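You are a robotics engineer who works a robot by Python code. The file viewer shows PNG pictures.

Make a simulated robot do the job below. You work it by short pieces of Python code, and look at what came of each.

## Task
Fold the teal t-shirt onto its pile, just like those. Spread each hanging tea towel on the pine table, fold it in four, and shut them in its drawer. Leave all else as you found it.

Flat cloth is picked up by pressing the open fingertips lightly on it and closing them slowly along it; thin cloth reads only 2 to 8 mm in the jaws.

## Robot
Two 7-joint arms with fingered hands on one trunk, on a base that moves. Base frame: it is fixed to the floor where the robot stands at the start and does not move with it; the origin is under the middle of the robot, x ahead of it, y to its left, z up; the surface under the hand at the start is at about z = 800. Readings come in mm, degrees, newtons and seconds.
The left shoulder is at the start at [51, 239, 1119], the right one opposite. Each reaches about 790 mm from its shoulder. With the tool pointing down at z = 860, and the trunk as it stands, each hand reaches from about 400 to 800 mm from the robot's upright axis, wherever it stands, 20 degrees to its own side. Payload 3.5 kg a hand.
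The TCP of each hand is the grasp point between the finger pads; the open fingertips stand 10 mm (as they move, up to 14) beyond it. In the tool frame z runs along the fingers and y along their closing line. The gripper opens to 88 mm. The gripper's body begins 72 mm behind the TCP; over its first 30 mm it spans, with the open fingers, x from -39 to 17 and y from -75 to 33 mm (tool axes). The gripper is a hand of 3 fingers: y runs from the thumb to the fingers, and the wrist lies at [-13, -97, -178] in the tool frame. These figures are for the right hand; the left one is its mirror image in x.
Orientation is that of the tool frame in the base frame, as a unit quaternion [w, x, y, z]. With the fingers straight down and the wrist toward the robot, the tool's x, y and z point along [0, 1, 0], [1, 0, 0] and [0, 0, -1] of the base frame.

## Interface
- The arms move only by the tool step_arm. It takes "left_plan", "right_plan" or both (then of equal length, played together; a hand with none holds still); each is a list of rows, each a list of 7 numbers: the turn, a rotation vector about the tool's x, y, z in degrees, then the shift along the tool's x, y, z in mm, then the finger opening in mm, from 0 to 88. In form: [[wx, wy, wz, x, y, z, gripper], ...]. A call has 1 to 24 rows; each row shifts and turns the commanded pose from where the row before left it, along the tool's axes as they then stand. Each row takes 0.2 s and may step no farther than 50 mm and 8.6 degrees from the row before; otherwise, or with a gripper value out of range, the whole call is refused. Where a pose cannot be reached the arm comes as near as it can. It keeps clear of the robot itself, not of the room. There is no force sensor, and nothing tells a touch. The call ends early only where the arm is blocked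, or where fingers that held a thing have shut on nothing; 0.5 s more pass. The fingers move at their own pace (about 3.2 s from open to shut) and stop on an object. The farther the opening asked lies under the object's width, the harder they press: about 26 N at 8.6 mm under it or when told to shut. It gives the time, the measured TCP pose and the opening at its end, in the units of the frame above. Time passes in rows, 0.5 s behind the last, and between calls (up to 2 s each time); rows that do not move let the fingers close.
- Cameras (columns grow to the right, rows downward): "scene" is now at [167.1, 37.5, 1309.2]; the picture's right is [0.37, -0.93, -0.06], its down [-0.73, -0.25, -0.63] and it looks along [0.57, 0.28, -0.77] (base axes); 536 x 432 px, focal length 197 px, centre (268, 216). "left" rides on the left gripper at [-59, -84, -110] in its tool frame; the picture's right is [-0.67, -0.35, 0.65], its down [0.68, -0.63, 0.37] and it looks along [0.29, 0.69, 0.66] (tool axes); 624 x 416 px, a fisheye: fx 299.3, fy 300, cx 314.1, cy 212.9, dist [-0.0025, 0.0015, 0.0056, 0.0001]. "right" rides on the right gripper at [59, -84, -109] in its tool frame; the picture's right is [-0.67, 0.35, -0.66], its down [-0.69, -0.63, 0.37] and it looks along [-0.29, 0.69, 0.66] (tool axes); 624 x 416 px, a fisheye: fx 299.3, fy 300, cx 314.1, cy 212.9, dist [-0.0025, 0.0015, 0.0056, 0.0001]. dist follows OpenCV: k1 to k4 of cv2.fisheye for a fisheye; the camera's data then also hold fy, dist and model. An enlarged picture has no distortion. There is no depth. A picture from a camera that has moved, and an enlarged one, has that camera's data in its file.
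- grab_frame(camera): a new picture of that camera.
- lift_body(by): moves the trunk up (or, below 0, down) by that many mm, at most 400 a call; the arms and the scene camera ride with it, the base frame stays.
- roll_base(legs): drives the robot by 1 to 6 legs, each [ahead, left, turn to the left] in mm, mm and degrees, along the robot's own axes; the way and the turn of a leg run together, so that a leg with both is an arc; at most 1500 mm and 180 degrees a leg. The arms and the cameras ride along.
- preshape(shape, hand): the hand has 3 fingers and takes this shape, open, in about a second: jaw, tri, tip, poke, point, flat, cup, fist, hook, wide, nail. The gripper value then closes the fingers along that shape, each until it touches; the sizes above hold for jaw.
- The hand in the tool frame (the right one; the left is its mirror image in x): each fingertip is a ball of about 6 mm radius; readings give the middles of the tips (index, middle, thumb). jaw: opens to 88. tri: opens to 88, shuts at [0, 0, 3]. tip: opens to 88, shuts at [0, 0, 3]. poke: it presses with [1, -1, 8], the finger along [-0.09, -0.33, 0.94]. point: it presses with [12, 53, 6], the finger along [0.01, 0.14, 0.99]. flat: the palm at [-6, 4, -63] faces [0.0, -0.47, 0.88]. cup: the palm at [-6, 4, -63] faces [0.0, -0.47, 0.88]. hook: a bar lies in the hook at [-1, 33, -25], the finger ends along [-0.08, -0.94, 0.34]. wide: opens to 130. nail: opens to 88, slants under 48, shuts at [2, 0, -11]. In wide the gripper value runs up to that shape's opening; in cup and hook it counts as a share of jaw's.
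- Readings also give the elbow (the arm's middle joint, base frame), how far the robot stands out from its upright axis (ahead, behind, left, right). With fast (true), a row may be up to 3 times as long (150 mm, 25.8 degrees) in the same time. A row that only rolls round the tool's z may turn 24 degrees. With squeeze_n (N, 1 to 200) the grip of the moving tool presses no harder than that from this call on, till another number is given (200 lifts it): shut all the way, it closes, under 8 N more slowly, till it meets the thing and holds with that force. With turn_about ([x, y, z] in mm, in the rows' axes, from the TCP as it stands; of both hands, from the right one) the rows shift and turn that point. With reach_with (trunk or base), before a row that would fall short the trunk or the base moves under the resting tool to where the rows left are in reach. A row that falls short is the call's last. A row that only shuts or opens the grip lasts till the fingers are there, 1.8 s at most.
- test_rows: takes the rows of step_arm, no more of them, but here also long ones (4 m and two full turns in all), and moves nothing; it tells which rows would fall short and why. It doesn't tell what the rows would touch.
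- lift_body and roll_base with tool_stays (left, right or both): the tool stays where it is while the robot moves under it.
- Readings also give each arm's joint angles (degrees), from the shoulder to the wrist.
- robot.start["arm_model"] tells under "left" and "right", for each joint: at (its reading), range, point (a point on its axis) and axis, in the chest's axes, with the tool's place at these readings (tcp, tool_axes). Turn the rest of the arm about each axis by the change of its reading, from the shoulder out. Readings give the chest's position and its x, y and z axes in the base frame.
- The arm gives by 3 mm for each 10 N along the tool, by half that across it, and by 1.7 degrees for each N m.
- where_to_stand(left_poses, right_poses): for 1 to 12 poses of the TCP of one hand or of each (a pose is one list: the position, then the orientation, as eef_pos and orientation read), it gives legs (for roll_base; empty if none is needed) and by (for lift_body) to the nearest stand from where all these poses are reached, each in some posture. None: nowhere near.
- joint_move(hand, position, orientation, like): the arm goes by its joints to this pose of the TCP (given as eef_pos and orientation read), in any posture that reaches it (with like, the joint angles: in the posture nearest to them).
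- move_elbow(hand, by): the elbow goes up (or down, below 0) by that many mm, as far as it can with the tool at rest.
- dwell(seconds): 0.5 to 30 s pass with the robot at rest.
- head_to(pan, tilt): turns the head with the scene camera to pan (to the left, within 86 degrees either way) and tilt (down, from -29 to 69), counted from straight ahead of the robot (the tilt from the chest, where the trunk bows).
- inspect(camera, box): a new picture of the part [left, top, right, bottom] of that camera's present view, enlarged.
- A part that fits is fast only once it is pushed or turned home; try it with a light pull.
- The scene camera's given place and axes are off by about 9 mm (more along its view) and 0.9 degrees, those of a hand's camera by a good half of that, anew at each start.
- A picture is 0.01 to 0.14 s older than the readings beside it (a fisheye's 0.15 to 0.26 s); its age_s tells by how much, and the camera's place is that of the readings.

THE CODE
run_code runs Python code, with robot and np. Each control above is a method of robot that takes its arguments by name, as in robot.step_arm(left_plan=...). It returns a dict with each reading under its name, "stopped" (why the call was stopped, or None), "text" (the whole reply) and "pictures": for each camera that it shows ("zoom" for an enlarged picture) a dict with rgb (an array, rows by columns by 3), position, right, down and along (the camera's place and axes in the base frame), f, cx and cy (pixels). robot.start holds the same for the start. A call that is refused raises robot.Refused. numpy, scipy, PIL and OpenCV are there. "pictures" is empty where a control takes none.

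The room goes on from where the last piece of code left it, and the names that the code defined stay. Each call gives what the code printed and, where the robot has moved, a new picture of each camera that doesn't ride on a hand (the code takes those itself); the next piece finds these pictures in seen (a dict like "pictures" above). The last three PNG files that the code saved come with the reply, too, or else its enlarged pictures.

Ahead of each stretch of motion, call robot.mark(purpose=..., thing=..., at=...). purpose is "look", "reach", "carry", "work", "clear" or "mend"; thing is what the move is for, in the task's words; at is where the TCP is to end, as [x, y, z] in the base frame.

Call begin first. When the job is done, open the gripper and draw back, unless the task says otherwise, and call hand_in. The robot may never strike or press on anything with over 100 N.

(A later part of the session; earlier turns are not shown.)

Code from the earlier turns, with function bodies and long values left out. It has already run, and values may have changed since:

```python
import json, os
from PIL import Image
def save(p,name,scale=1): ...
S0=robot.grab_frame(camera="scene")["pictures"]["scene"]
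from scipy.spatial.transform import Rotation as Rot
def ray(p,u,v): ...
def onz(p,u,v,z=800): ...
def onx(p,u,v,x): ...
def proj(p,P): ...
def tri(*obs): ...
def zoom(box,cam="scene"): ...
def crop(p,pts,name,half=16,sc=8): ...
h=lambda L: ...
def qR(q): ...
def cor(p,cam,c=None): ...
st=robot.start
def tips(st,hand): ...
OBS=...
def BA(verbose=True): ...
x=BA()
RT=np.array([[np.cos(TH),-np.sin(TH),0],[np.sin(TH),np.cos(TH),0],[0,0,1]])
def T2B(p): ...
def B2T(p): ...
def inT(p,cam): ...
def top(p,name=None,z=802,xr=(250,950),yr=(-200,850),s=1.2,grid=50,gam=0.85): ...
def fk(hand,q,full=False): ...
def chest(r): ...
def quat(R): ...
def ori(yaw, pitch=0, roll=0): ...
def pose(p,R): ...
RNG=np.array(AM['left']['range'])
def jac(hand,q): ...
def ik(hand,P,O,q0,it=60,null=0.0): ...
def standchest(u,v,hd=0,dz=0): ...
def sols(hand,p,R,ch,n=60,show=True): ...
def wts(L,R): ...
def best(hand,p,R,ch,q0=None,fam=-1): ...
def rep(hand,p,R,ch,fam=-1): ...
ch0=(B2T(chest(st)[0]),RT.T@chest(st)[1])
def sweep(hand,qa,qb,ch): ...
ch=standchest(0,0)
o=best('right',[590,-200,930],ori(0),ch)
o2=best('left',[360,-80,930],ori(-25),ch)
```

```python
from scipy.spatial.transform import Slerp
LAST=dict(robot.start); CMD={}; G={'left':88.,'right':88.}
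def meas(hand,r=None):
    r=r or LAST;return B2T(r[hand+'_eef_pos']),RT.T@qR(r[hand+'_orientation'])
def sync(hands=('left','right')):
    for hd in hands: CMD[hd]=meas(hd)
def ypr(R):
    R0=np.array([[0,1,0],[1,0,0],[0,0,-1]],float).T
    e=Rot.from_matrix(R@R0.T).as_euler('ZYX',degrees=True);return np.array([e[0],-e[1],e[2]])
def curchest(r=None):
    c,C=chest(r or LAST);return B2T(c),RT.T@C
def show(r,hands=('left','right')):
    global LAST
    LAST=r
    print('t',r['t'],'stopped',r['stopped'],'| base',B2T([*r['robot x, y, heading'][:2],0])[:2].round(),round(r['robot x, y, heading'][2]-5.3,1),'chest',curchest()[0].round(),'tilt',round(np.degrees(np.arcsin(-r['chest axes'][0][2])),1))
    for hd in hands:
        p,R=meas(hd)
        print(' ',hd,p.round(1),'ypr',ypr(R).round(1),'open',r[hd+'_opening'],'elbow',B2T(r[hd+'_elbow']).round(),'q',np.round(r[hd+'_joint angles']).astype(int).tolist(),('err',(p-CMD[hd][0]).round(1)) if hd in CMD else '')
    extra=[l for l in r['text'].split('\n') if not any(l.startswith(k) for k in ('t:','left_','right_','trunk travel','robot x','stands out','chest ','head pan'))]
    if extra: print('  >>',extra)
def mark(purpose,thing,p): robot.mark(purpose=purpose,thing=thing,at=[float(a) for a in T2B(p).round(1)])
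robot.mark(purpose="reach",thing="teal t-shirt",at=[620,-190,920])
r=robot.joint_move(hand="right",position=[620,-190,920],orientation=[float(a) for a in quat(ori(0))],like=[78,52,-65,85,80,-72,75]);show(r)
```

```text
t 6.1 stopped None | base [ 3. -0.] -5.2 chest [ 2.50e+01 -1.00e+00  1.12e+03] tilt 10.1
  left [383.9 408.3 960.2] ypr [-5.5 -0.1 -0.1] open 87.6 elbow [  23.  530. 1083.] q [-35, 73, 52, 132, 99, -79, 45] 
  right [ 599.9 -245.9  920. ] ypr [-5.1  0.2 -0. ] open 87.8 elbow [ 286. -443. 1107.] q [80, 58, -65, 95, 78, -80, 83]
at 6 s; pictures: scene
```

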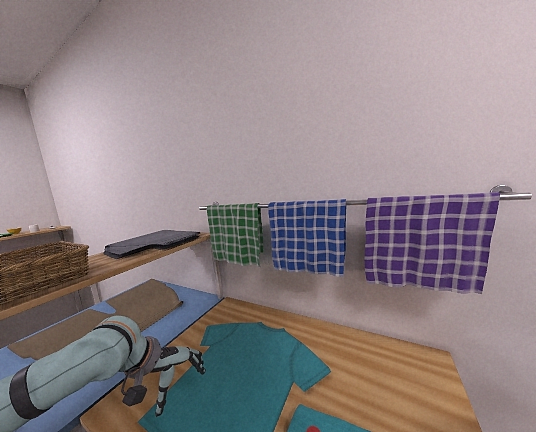

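```python
np.set_printoptions(suppress=True,linewidth=200)
from scipy.interpolate import PchipInterpolator
def rslerp(Ra,Rb,t): return Ra@Rot.from_rotvec(t*Rot.from_matrix(Ra.T@Rb).as_rotvec()).as_matrix()
def seg(a,b,n):
    # a,b=(p,R,g): n poses after a, up to b
    return [(np.array(a[0],float)*(1-t)+np.array(b[0],float)*t,rslerp(a[1],b[1],t),a[2]*(1-t)+b[2]*t) for t in np.arange(1,n+1)/n]
def cur(hand): return (CMD[hand][0],CMD[hand][1],G[hand])
def curve(a,keys):
    # keys: [(rows,p,R,g)], smooth through the positions
    ts=np.cumsum([0]+[k[0] for k in keys]);P=np.array([a[0]]+[k[1] for k in keys],float)
    f=PchipInterpolator(ts,P) if len(keys)>1 else None
    out=[];prev=a;t0=0
    for n,p,R,g in keys:
        for i,(pp,RR,gg) in enumerate(seg(prev,(p,R,g),n)): out.append((f(t0+i+1) if f else pp,RR,gg))
        prev=(p,R,g);t0+=n
    return out
def rows(start,poses):
    p,R=start[0],start[1];out=[]
    for q,Q,g in poses:
        out.append([float(a) for a in list(np.degrees(Rot.from_matrix(R.T@Q).as_rotvec()))+list(R.T@(np.array(q,float)-p))+[g]]);p,R=np.array(q,float),Q
    return out
def plans(L,R):
    n=max(len(L or []),len(R or []));P={}
    if L: P['left']=list(L)+[L[-1]]*(n-len(L))
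    if R: P['right']=list(R)+[R[-1]]*(n-len(R))
    return P,n
def test(L=None,R=None):
    P,n=plans(L,R);kw={}
    for hd,ps in P.items():
        rw=np.array(rows(CMD[hd],ps));print(hd,'rows',n,'max step',np.linalg.norm(rw[:,3:6],axis=1).max().round(1),'max turn',np.linalg.norm(rw[:,:3],axis=1).max().round(1))
        if n>24: ps=[ps[int(round(i))] for i in np.linspace(0,n-1,24)]
        kw[hd+'_plan']=rows(CMD[hd],ps)
    print('\n'.join(l for l in robot.test_rows(**kw)['text'].split('\n') if 'fingertips' not in l))
def go(L=None,R=None,quiet=False,**kw):
    global LAST
    P,n=plans(L,R)
    for hd,ps in P.items():
        rw=np.array(rows(CMD[hd],ps))
        assert kw.get('fast') or (np.linalg.norm(rw[:,3:6],axis=1).max()<=50 and np.linalg.norm(rw[:,:3],axis=1).max()<=8.6),('step too long',hd)
    for i in range(0,n,24):
        a={hd+'_plan':rows(CMD[hd],ps[i:i+24]) for hd,ps in P.items()}
        r=robot.step_arm(**a,**kw);LAST=r
        for hd,ps in P.items():
            e=ps[i:i+24][-1];CMD[hd]=(np.array(e[0],float),e[1]);G[hd]=e[2]
        if r['stopped'] or 'short' in r['text']:
            show(r);sync(list(P));raise RuntimeError('stopped: '+str(r['stopped']))
    if not quiet: show(r)
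    return r
sync()
Rb=RT.T  # robot-frame -> table-frame at the start heading
tl=B2T([351,-120,915])
L=curve(cur('left'),[(12,tl,Rb@ori(-25),40)])
R=curve(cur('right'),[(12,CMD['right'][0],CMD['right'][1],40)])
test(L,R)
mark("reach","teal t-shirt",tl)
r=go(L,R)
print(r['left_fingertips'],r['right_fingertips'],r['stands out'])
```

```text
left rows 12 max step 47.0 max turn 2.1
right rows 12 max step 0.0 max turn 0.0
left hand would fall short: row 3, 4, 5, 6, 7, 8, 9, 10 (row 3: joint 4 at its end (1 is at the shoulder); short by 41.0 mm and 2.0 degrees; another posture of the arm reaches the last pose; with reach_with the robot looks for a place from which the rows are in reach)
t 7.6 stopped None | base [ 3. -0.] -5.2 chest [  25.   -2. 1120.] tilt 10.1
  left [376.3 308.5 951.9] ypr [-9.5 -0.1 -0.1] open 78.0 elbow [  72.  530. 1180.] q [-56, 93, 60, 144, 83, -62, 68] ('err', array([ 37.9, 460.4,  36.9]))
  right [ 599.7 -246.2  919.9] ypr [-5.1  0.2 -0. ] open 75.6 elbow [ 286. -443. 1107.] q [80, 58, -65, 95, 78, -80, 83] ('err', array([-0.1, -0.4, -0.1]))
  >> ['left hand out of reach, approached as far as the arm can: row 3 (row 3: joint 4 at its end (1 is at the shoulder); short by 41.0 mm and 2.0 degrees)', "left joints allow a turn about the tool's z of: [90.0, 0.0]", "right joints allow a turn about the tool's z of: [100.0, -110.0]"]
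Traceback (most recent call last):
  File "code16", line 56, in <module>
    r=go(L,R)
  File "code16", line 46, in go
    show(r);sync(list(P));raise RuntimeError('stopped: '+str(r['stopped']))
                          ^^^^^^^^^^^^^^^^^^^^^^^^^^^^^^^^^^^^^^^^^^^^^^^^^
RuntimeError: stopped: None
at 8 s; pictures: scene
```

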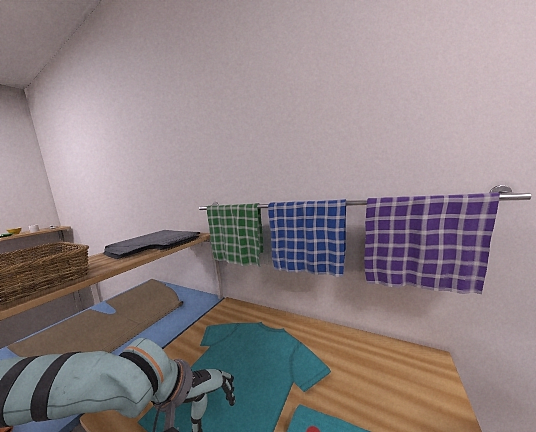

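```python
_go=go
def test(L=None,R=None,verbose=True):
    P,n=plans(L,R);kw={}
    for hd,ps in P.items():
        rw=np.array(rows(CMD[hd],ps))
        if verbose: print(hd,'rows',n,'max step',np.linalg.norm(rw[:,3:6],axis=1).max().round(1),'max turn',np.linalg.norm(rw[:,:3],axis=1).max().round(1))
        if n>24: ps=[ps[int(round(i))] for i in np.linspace(0,n-1,24)]
        kw[hd+'_plan']=rows(CMD[hd],ps)
    t='\n'.join(l for l in robot.test_rows(**kw)['text'].split('\n') if 'fingertips' not in l)
    ok='every row is in reach' in t and 'short' not in t
    if verbose or not ok: print(t)
    return ok
def go(L=None,R=None,force=False,**kw):
    if not force and not test(L,R,False): raise RuntimeError('dry run failed, not moved')
    return _go(L,R,**kw)
o=best('left',tl+[0,0,10],Rb@ori(-25),curchest())
for m,q,pts in o: print(q.round(),round(m),pts[3].round())
sweep('left',LAST['left_joint angles'],o[0][1],curchest())
```

```text
[  87.   14.  -69.  118.   85. -124.  130.] 26 [ 393.  160. 1059.]
[ 103.   19.  -81.  118.   85. -104.  132.] 26 [ 401.  156. 1146.]
[122.  19. -96. 118.  83. -81. 134.] 26 [ 376.  133. 1241.]
[  69.    5.  -57.  117.   84. -146.  126.] 18 [350. 145. 967.]
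[  43.  -17.  -44.  116.   60. -159.   99.] 5 [225.  88. 882.]
[  43.  -17.  -44.  116.   60. -159.   99.] 5 [225.  88. 882.]
[  41.  -19.  -43.  116.   55. -157.   94.] 4 [212.  82. 879.]
   tcp [374. 307. 954.] elbow [  73.  529. 1181.] wrist [ 280.  336. 1132.]
   tcp [386. 339. 941.] elbow [  53.  534. 1122.] wrist [ 285.  366. 1116.]
   tcp [402. 329. 914.] elbow [  63.  527. 1050.] wrist [ 303.  372. 1085.]
   tcp [425. 274. 888.] elbow [107. 504. 983.] wrist [ 335.  345. 1055.]
   tcp [445. 182. 878.] elbow [175. 461. 937.] wrist [ 373.  280. 1041.]
   tcp [445.  73. 889.] elbow [254. 400. 922.] wrist [ 396.  186. 1050.]
   tcp [418. -30. 910.] elbow [326. 325. 942.] wrist [ 386.   79. 1078.]
   tcp [ 375. -107.  923.] elbow [376. 242. 992.] wrist [ 336.  -20. 1103.]
   tcp [ 338. -152.  925.] elbow [ 393.  160. 1059.] wrist [ 261.  -92. 1103.]
at 8 s; pictures: none, as the robot has not moved
```

```python
def jm(hand,p,R,like):
    ps=pose(p,R);r=robot.joint_move(hand=hand,position=ps[:3],orientation=ps[3:],like=[float(a) for a in like]);CMD[hand]=(np.array(p,float),R);show(r);return r
mark("reach","teal t-shirt",tl+[0,0,10])
r=jm('left',tl+[0,0,10],Rb@ori(-25),[92,16,-73,118,85,-118,131]);print(r['stands out'])
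```

```text
t 12.2 stopped None | base [ 3. -0.] -5.2 chest [  26.   -4. 1120.] tilt 10.2
  left [ 338.1 -151.7  924.8] ypr [-30.2  -0.1  -0.1] open 77.8 elbow [ 399.  159. 1098.] q [94, 16, -74, 118, 86, -116, 132] ('err', array([-0.3,  0.2, -0.2]))
  right [ 599.6 -247.9  919.6] ypr [-5.1  0.1  0.1] open 75.1 elbow [ 286. -444. 1107.] q [80, 59, -65, 96, 78, -80, 83] ('err', array([-0.2, -1.7, -0.3]))
[680.0, 230.0, 300.0, 480.0]
at 12 s; pictures: scene
```

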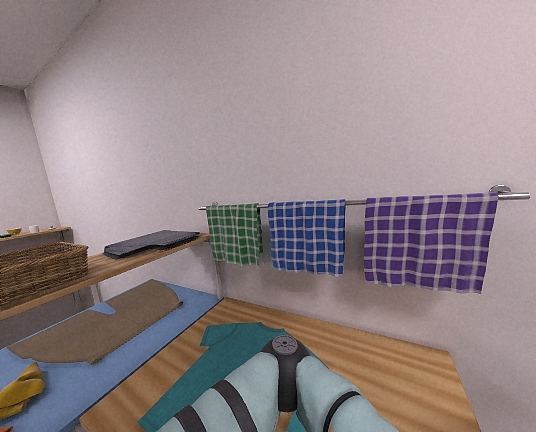

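```python
def base(r=None):
    r=r or LAST;return np.r_[B2T([*r['robot x, y, heading'][:2],0])[:2],r['robot x, y, heading'][2]-5.3]
def leg_to(u,v,hd=0):
    b=base();d=np.array([u,v])-b[:2];dt=hd-b[2];m=np.radians(b[2]+dt/2);k=1/np.sinc(np.radians(dt)/2/np.pi)
    return [float(k*(d[0]*np.cos(m)+d[1]*np.sin(m))),float(k*(-d[0]*np.sin(m)+d[1]*np.cos(m))),float(dt)]
def roll(u,v,hd=0,**kw):
    global LAST
    r=robot.roll_base(legs=[leg_to(u,v,hd)],**kw);LAST=r;sync();show(r);return r
mark("reach","teal t-shirt",[388,270,925])
roll(40,390)
r=robot.head_to(pan=0,tilt=42);LAST=r
def snap(cam="scene"): return inT(robot.grab_frame(camera=cam)["pictures"][cam],cam)
def zm(box,cam="scene"): return inT(zoom(box,cam),cam)
S2=robot.grab_frame(camera="scene")["pictures"]["scene"];L2=robot.grab_frame(camera="left")["pictures"]["left"];R2=robot.grab_frame(camera="right")["pictures"]["right"]
st2=r
top(inT(S2,'scene'),'a.png');top(inT(L2,'left'),'b.png');top(inT(R2,'right'),'c.png')
```

```text
t 14.8 stopped None | base [ 35. 392.] -0.2 chest [  64.  389. 1120.] tilt 10.2
  left [388.6 270.7 924.6] ypr [-24.9  -0.2  -0. ] open 77.8 elbow [ 421.  588. 1098.] q [94, 16, -74, 118, 86, -116, 132] ('err', array([0., 0., 0.]))
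  right [657.6 198.8 919. ] ypr [0.1 0.1 0.2] open 75.1 elbow [ 363.  -24. 1107.] q [80, 59, -65, 96, 78, -80, 83] ('err', array([0., 0., 0.]))
at 16 s; pictures: scene, a.png, b.png, c.png
```

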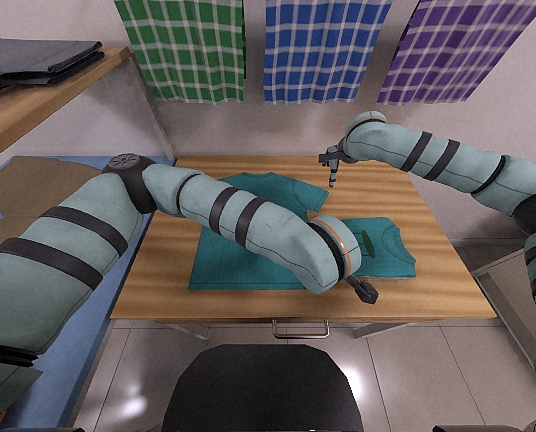

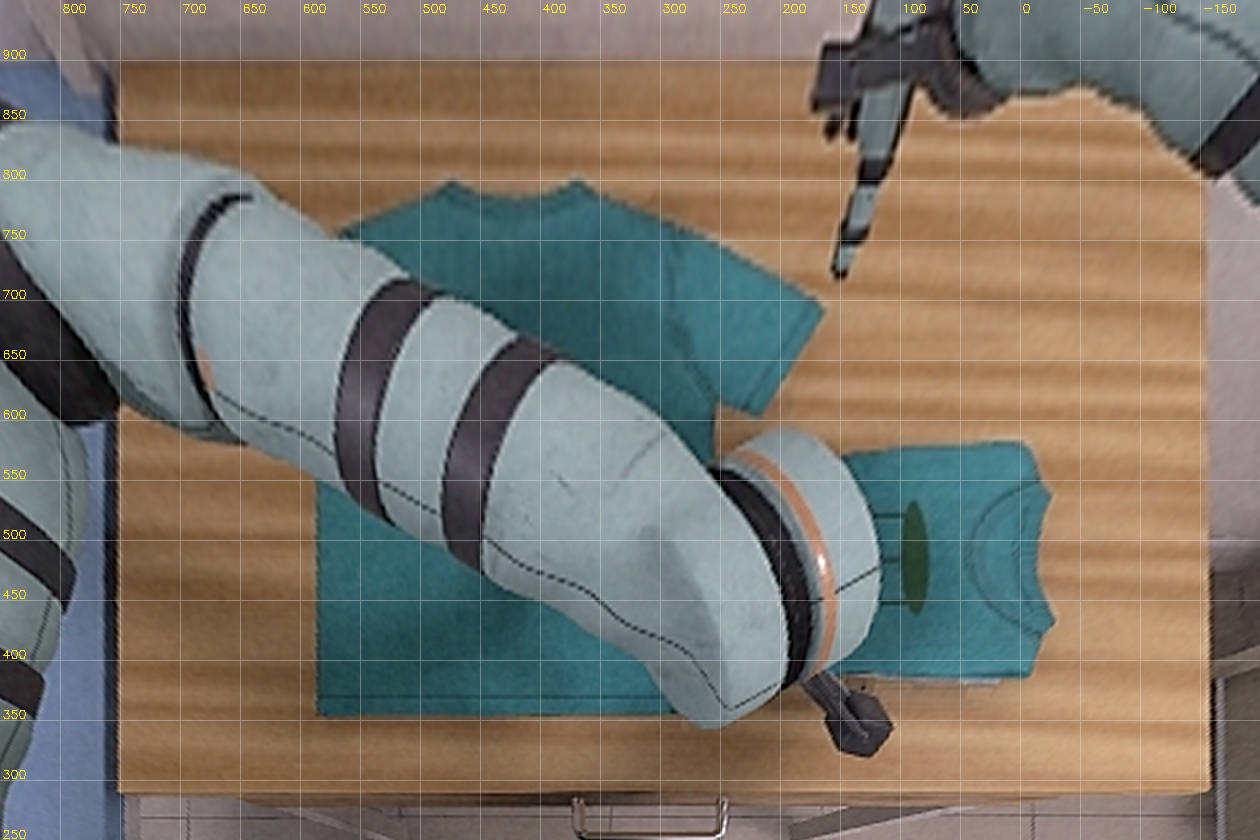

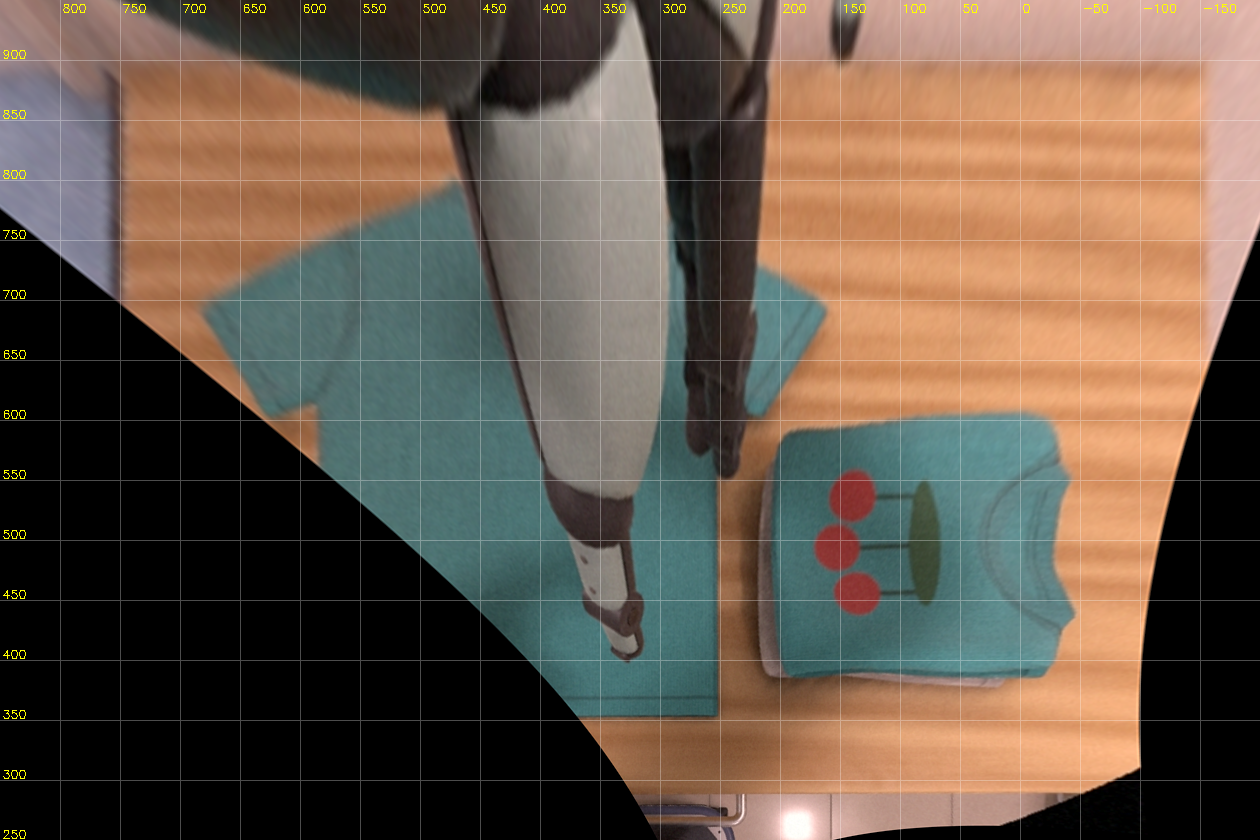

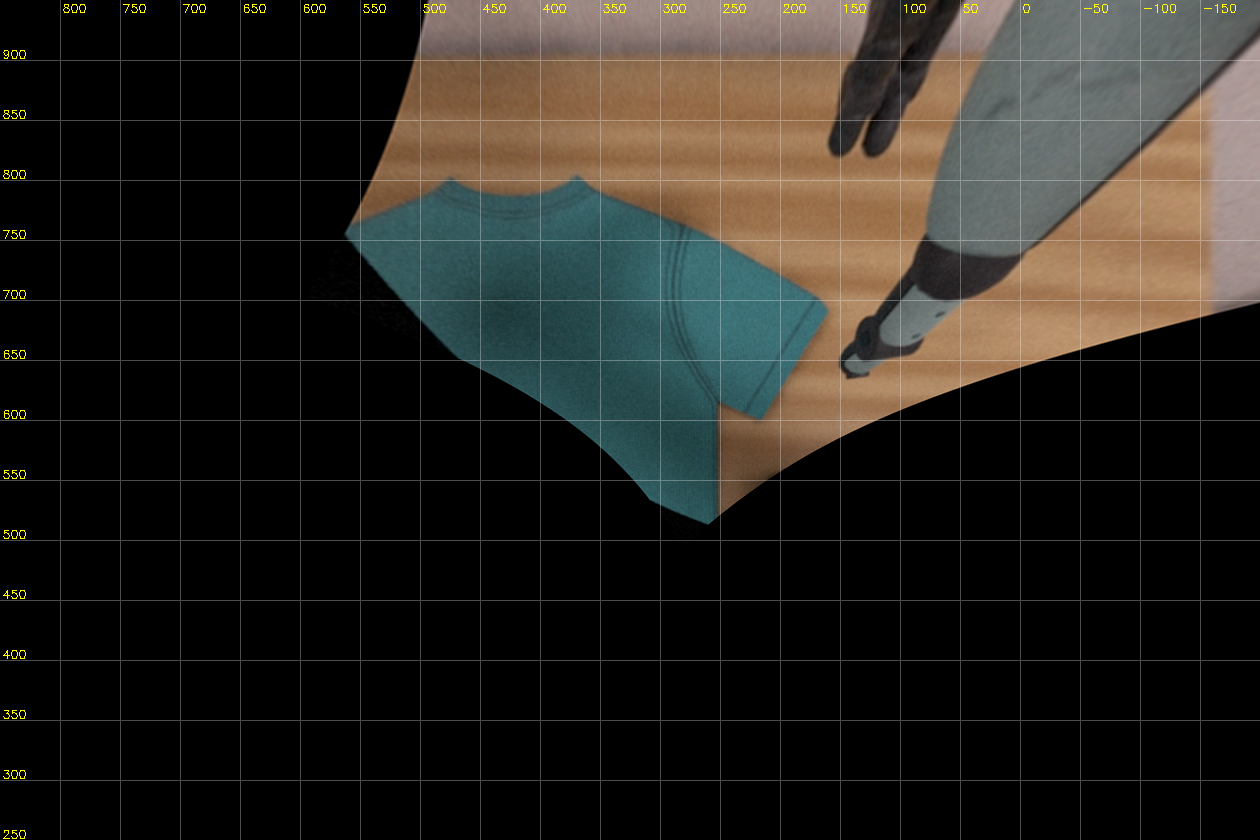

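```python
G.update(left=77.8,right=75.1)
L=curve(cur('left'),[(7,[388,274,828],ori(-15),40)])
R=curve(cur('right'),[(7,[668,203,828],ori(0),40)])
def arc(p0,p1,h,n,R0,R1,g=0,ease=True):
    out=[];p0=np.array(p0,float);p1=np.array(p1,float)
    for t in np.arange(1,n+1)/n:
        s=(1-np.cos(np.pi*t))/2
        p=p0*(1-s)+p1*s;p[2]+=h*np.sin(np.pi*t)
        out.append((p,rslerp(R0,R1,s),g))
    return out
L2_=arc([388,274,812],[388,386,822],42,12,ori(-15),ori(-15,0,-15));R2_=arc([668,203,812],[668,454,822],95,12,ori(0),ori(0,0,-10))
test(L+L2_,R+R2_)
mark("reach","teal t-shirt",[388,274,812])
r=go(L,R);print(r['left_fingertips'],r['right_fingertips'])
save(snap('left'),'a.png',1.5);save(snap('right'),'b.png',1.5)
```

```text
left rows 19 max step 14.7 max turn 1.9
right rows 19 max step 32.8 max turn 1.3
every row is in reach
t 18.9 stopped None | base [ 35. 392.] -0.2 chest [  64.  391. 1120.] tilt 10.2
  left [387.7 276.1 828.2] ypr [-15.1  -0.2  -0. ] open 39.4 elbow [ 407.  577. 1041.] q [86, 11, -86, 112, 74, -116, 142] ('err', array([-0.3,  2.1,  0.2]))
  right [668.3 206.5 829.3] ypr [0.1 0.1 0.1] open 39.6 elbow [ 366.   -6. 1056.] q [72, 51, -67, 88, 65, -71, 81] ('err', array([0.3, 3.5, 1.3]))
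  >> ["left joints allow a turn about the tool's z of: [220.0, -20.0]", "right joints allow a turn about the tool's z of: [100.0, -100.0]"]
[[-5.1, 25.6, 3.3], [9.3, 25.9, 3.2], [-0.6, -26.7, 3.0]] [[5.1, 25.4, 3.3], [-9.6, 26.3, 4.0], [-0.1, -27.5, 1.4]]
at 19 s; pictures: scene, a.png, b.png
```

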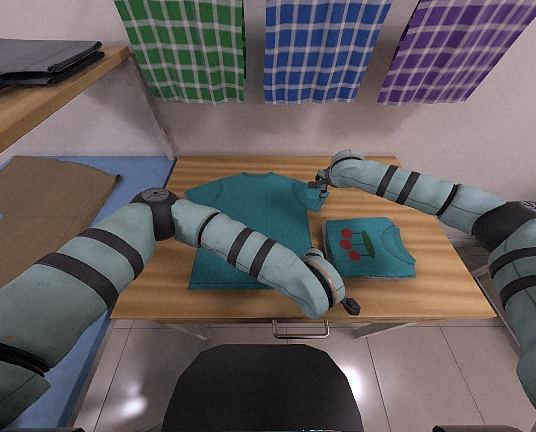

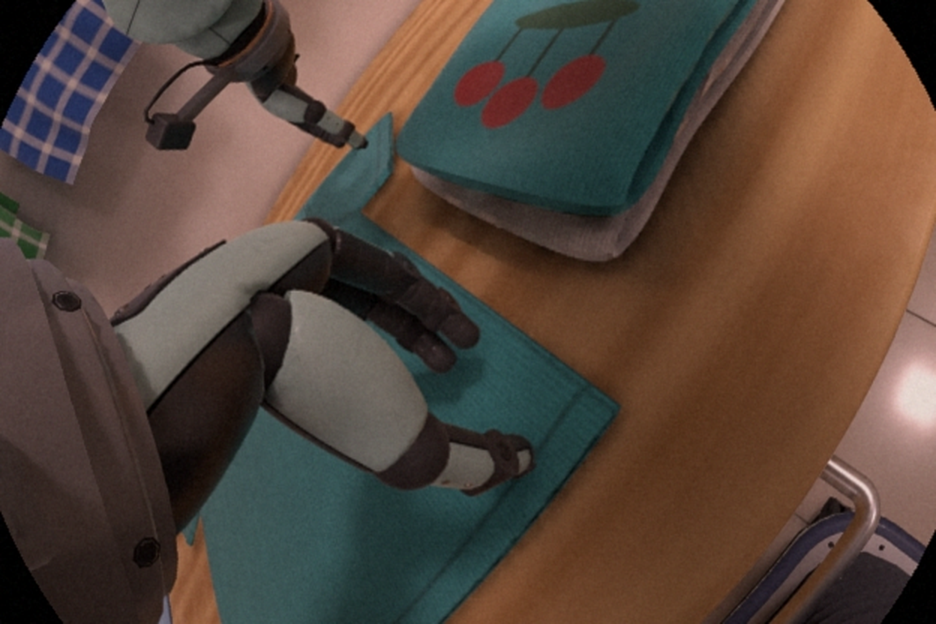

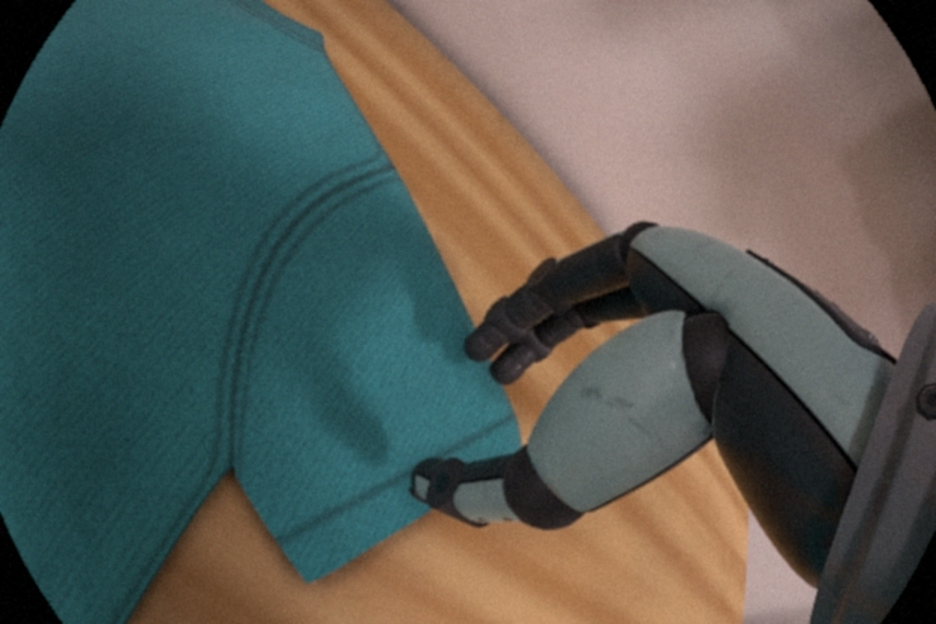

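```python
L3=robot.grab_frame(camera="left")["pictures"]["left"];R3=robot.grab_frame(camera="right")["pictures"]["right"]
def cornerfit(p,cam,P,name=None):
    return proj(cor(p,cam),P)
X={n:P for n,P in zip(OBS,x[19:].reshape(-1,3))}
todo=[(L3,'left','hr'),(L2,'left','hr'),(R3,'right','sn'),(R3,'right','ap'),(R3,'right','cr'),(R2,'right','sn'),(R2,'right','ap'),(R2,'right','cr'),(R2,'right','cl'),(R2,'right','sf'),(L2,'left','c1'),(L2,'left','c3'),(L3,'left','c1'),(L3,'left','c3'),(L2,'left','sf')]
tiles=[]
for p,c,n in todo:
    uv=proj(cor(p,c),X[n]);crop(p,[tuple(uv)],'tmp.png');tiles.append(np.array(Image.open('tmp.png'))[:,:256])
os.remove('tmp.png')
Image.fromarray(np.vstack([np.hstack(tiles[i:i+5]) for i in range(0,15,5)])).save('a.png')
```

```text
at 19 s; pictures: a.png
```

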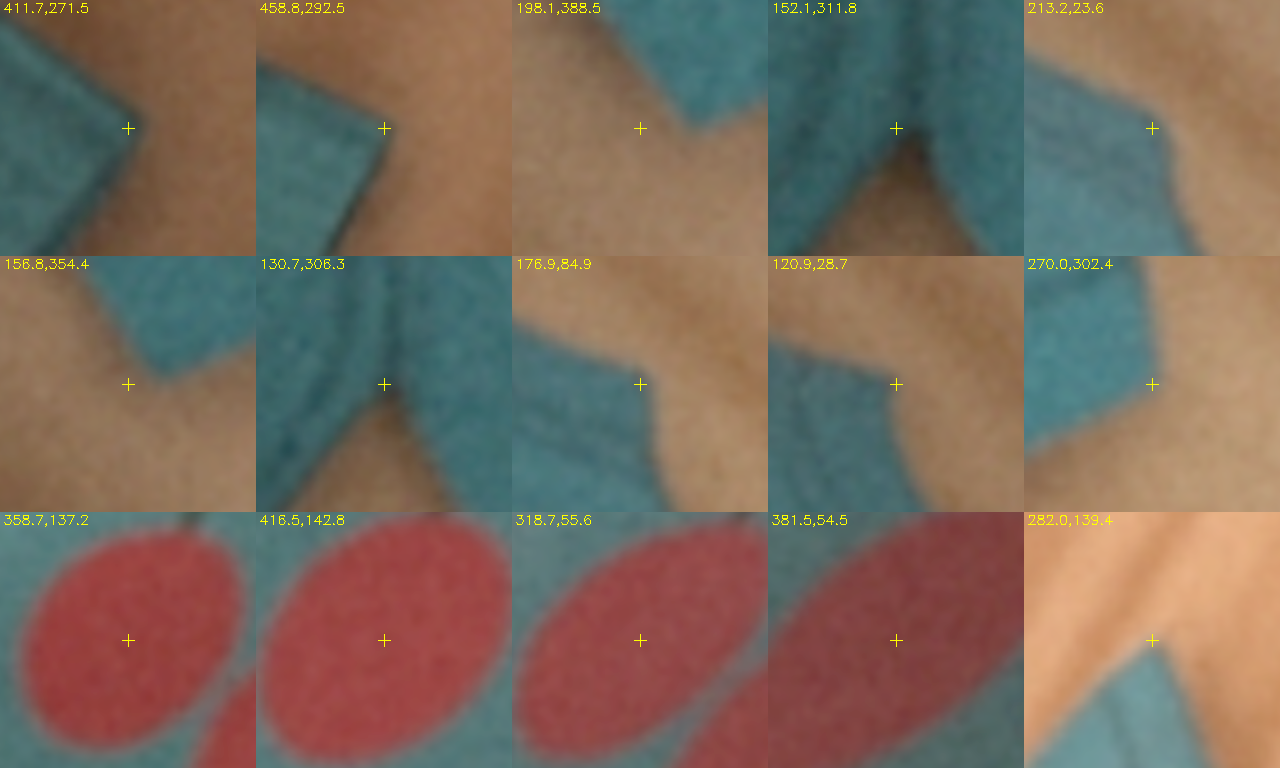

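```python
OBS['hr']+=[(L3,'left',414.3,270.8),(L2,'left',459.6,291.8)]
OBS['sn']+=[(R3,'right',205,389.5),(R2,'right',161.3,354.2)]
OBS['ap']+=[(R3,'right',154.4,311.6),(R2,'right',131.3,306.8)]
OBS['cr']+=[(R3,'right',215,21.6),(R2,'right',178.3,83.3)]
OBS['cl']+=[(R2,'right',120.5,27.5)]
OBS['sf']+=[(R2,'right',271.3,303),(L2,'left',283,139.2)]
OBS['c1']+=[(L2,'left',359.2,137.3),(L3,'left',319.2,55.4)]
OBS['c3']+=[(L2,'left',417.2,142.3)]
PLANE={'ap':3,'hr':2,'tbr':0,'cr':3,'cl':3}
x=BA()
sync()
L=seg(cur('left'),([388,274,808.5],ori(-15),40),3);R=seg(cur('right'),([668,203,808.5],ori(0,2),40),3)
r=go(L,R);print(r['left_fingertips'],r['right_fingertips'])
```

```text
{'scene': array([  5.36,   2.6 , -10.94,  -0.94,   0.43,  -0.06]), 'left': array([ 1.79,  3.42, -2.48,  0.16,  0.16,  0.34]), 'right': array([-3.14, -1.31,  7.24, -0.36,  0.25,  1.09])} zt 800.5375653516321 rms 0.620362975470403
sf [672.2 223.7 804.2]
sn [577.3 271.5 804.9]
ap [589.5 308.1 803.2]
hr [329.3 283.9 802.6]
c1 [481.6 203.  837.3]
c2 [447.4 209.6 834.3]
c3 [414.8 192.4 835.6]
tbr [918.5 -78.2 800.1]
cr [766.  441.2 803.6]
cl [753.9 544.2 804.2]
bl [ 769.4  463.8 1049.7]
gr [ 759.8  525.2 1056.7]
pr [ 821.8 -113.6 1062.5]
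t 20.0 stopped None | base [ 35. 392.] -0.2 chest [  62.  392. 1120.] tilt 10.1
  left [387.5 273.6 811.4] ypr [-15.1  -0.    0. ] open 39.4 elbow [ 403.  575. 1029.] q [84, 10, -87, 110, 70, -114, 141] ('err', array([-0.5, -0.4,  2.9]))
  right [666.9 203.1 811. ] ypr [-0.2  1.9 -0.1] open 39.6 elbow [ 362.   -7. 1044.] q [69, 51, -67, 88, 60, -68, 82] ('err', array([-1.1,  0.1,  2.5]))
  >> ["left joints allow a turn about the tool's z of: [80.0, -20.0]", "right joints allow a turn about the tool's z of: [100.0, -100.0]"]
[[-5.1, 25.6, 3.3], [9.3, 25.9, 3.2], [-0.6, -26.7, 3.0]] [[5.1, 25.4, 3.3], [-9.6, 26.3, 4.0], [0.2, -25.7, 2.0]]
at 20 s; pictures: scene
```

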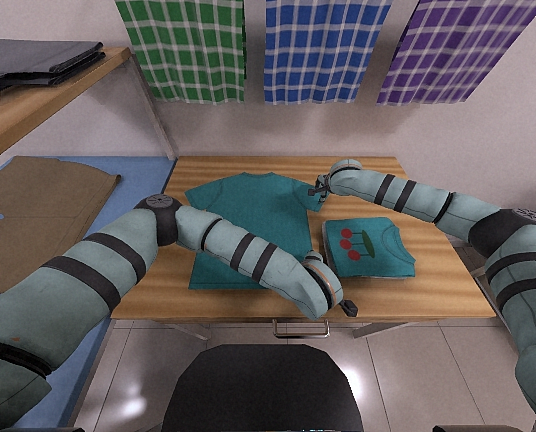

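```python
def pinch(hand,shift=0,dz=0.5,n=7,g=0):
    p,R,g0=cur(hand);y=R[:,1].copy();y[2]=0;y/=np.linalg.norm(y)
    e=(p+y*shift+[0,0,dz],R,g)
    return seg((p,R,g0),e,n)+[e]
r=go(pinch('left',12),pinch('right',0));print(r['left_fingertips'],r['right_fingertips'])
def hz(hand,name,P=None,half=110,sc=1.5):
    p=snap(hand);P=meas(hand)[0] if P is None else P;u,v=proj(p,P)
    z=zm([max(0,u-half*1.3),max(0,v-half),min(624,u+half*1.3),min(416,v+half)],hand)
    z['rgb']=np.clip(255*(z['rgb']/255.)**0.75,0,255).astype(np.uint8);save(z,name,sc);return z
hz('left','a.png');hz('right','b.png')
```

```text
t 22.2 stopped None | base [ 35. 392.] -0.2 chest [  63.  392. 1120.] tilt 10.1
  left [399.6 270.5 810.8] ypr [-15.1  -0.    0. ] open 8.9 elbow [ 404.  576. 1030.] q [84, 11, -87, 108, 69, -112, 138] ('err', array([ 0. , -0.3,  1.8]))
  right [667.6 202.6 810.2] ypr [-0.3  2.1 -0.1] open 6.7 elbow [ 362.   -7. 1043.] q [69, 51, -67, 88, 59, -68, 83] ('err', array([-0.4, -0.4,  1.2]))
  >> ["left joints allow a turn about the tool's z of: [70.0, -20.0]", "right joints allow a turn about the tool's z of: [100.0, -100.0]"]
[[-6.8, 10.0, 2.7], [8.6, 9.0, 2.2], [-2.0, -1.7, -0.9]] [[6.0, 8.2, 3.7], [-7.9, 6.4, 0.9], [1.7, -1.7, -0.9]]
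at 22 s; pictures: scene, a.png, b.png
```

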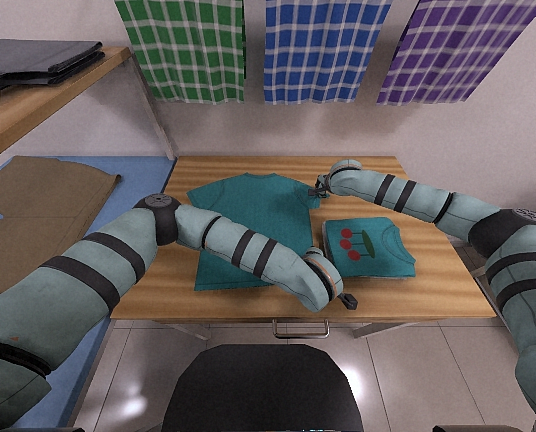

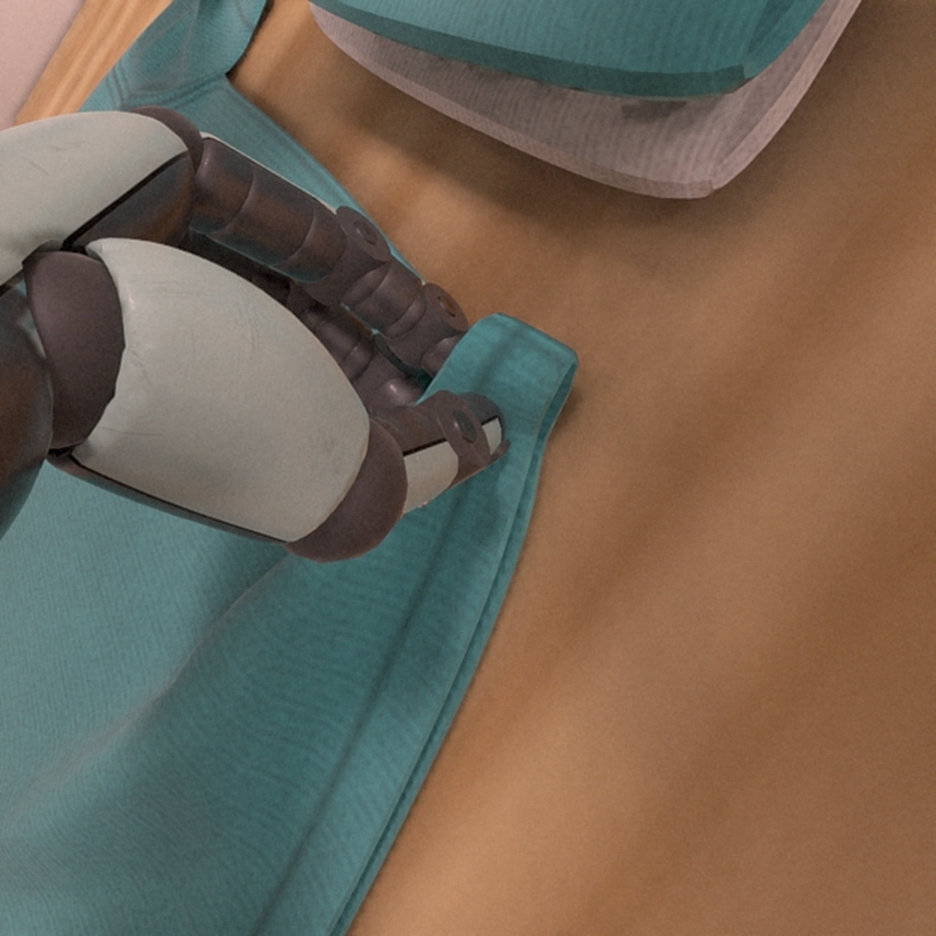

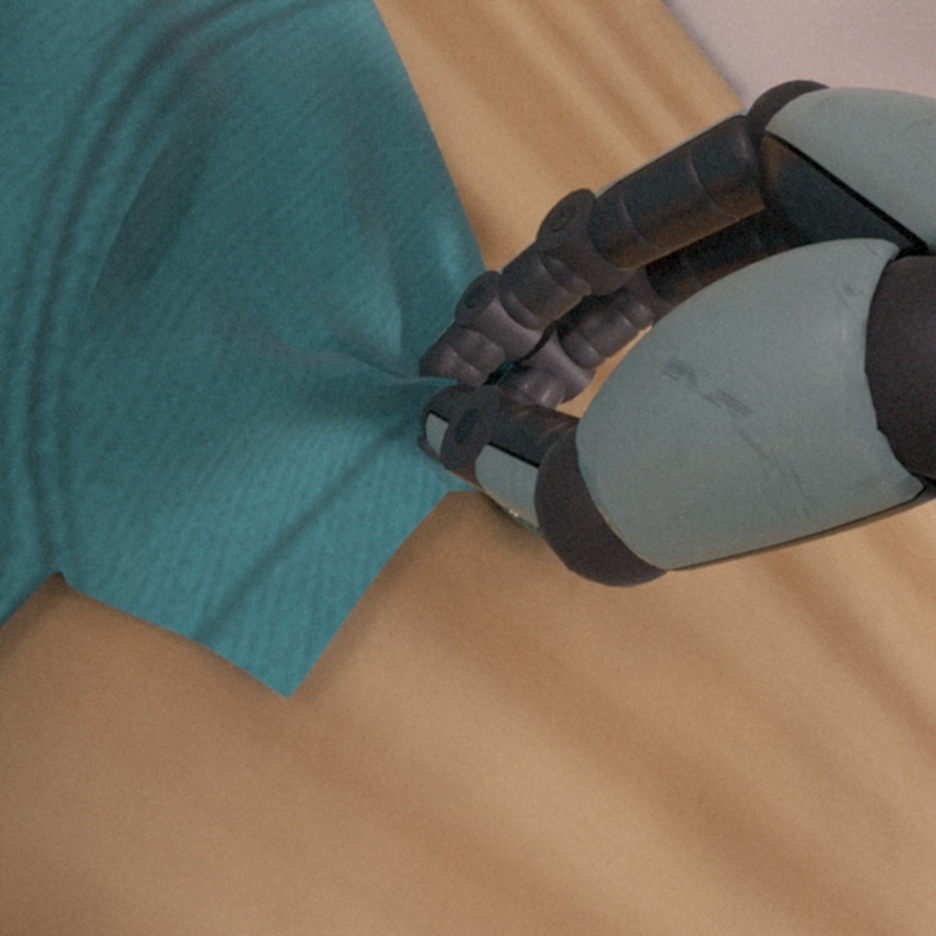

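```python
def look(name='a.png',box=None,z=803,xr=(280,910),yr=(-20,760),s=1.5,grid=50):
    p=snap()
    if box is None:
        uv=proj(p,np.array([[u,v,z] for u in xr for v in yr],float));box=[max(0,uv[:,0].min()),max(0,uv[:,1].min()),min(536,uv[:,0].max()),min(432,uv[:,1].max())]
    q=zm(box);top(q,name,z=z,xr=xr,yr=yr,s=s,grid=grid);return q
q=look()
```

```text
at 22 s; pictures: a.png
```

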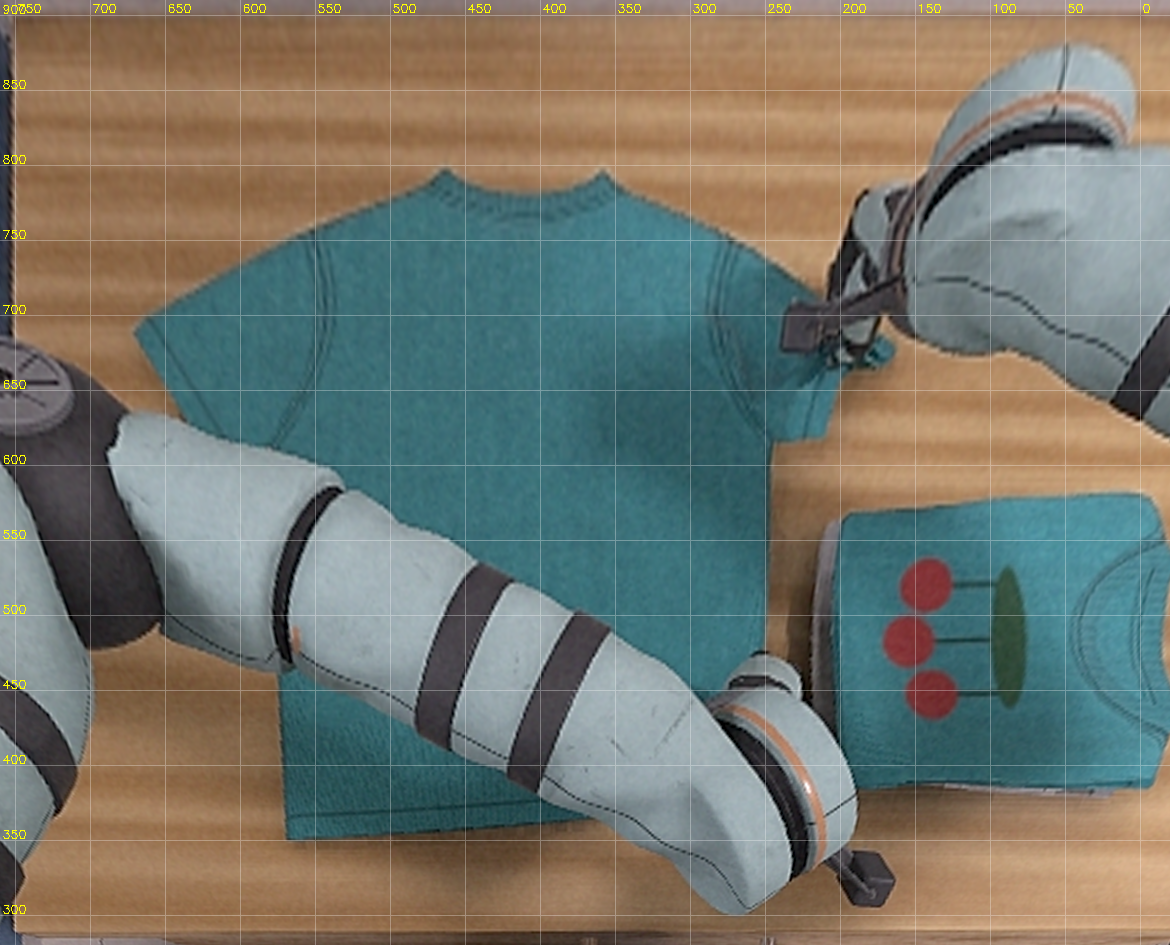

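```python
mark("work","teal t-shirt",[668,442,824])
L=arc(CMD['left'][0],[398,366,824],36,13,ori(-15),ori(-15,0,-20));R=arc(CMD['right'][0],[668,442,824],88,13,ori(0,2),ori(0,0,-12))
r=go(L,R)
q=look();hz('left','b.png',half=170);hz('right','c.png',half=170)
```

```text
t 25.9 stopped None | base [ 35. 392.] -0.2 chest [  64.  393. 1120.] tilt 10.2
  left [397.8 365.8 824.2] ypr [-14.9   0.2 -20.1] open 5.3 elbow [ 375.  742. 1006.] q [69, 39, -82, 132, 47, -89, 130] ('err', array([-0.2, -0.2,  0.2]))
  right [669.2 441.7 823.2] ypr [ -0.3  -0.  -12.2] open 1.4 elbow [ 406.  237. 1059.] q [89, 7, -77, 50, 67, -87, 92] ('err', array([ 1.2, -0.3, -0.8]))
  >> ["left joints allow a turn about the tool's z of: [120.0, -30.0]", "right joints allow a turn about the tool's z of: [20.0, -70.0]"]
at 26 s; pictures: scene, a.png, b.png, c.png
```

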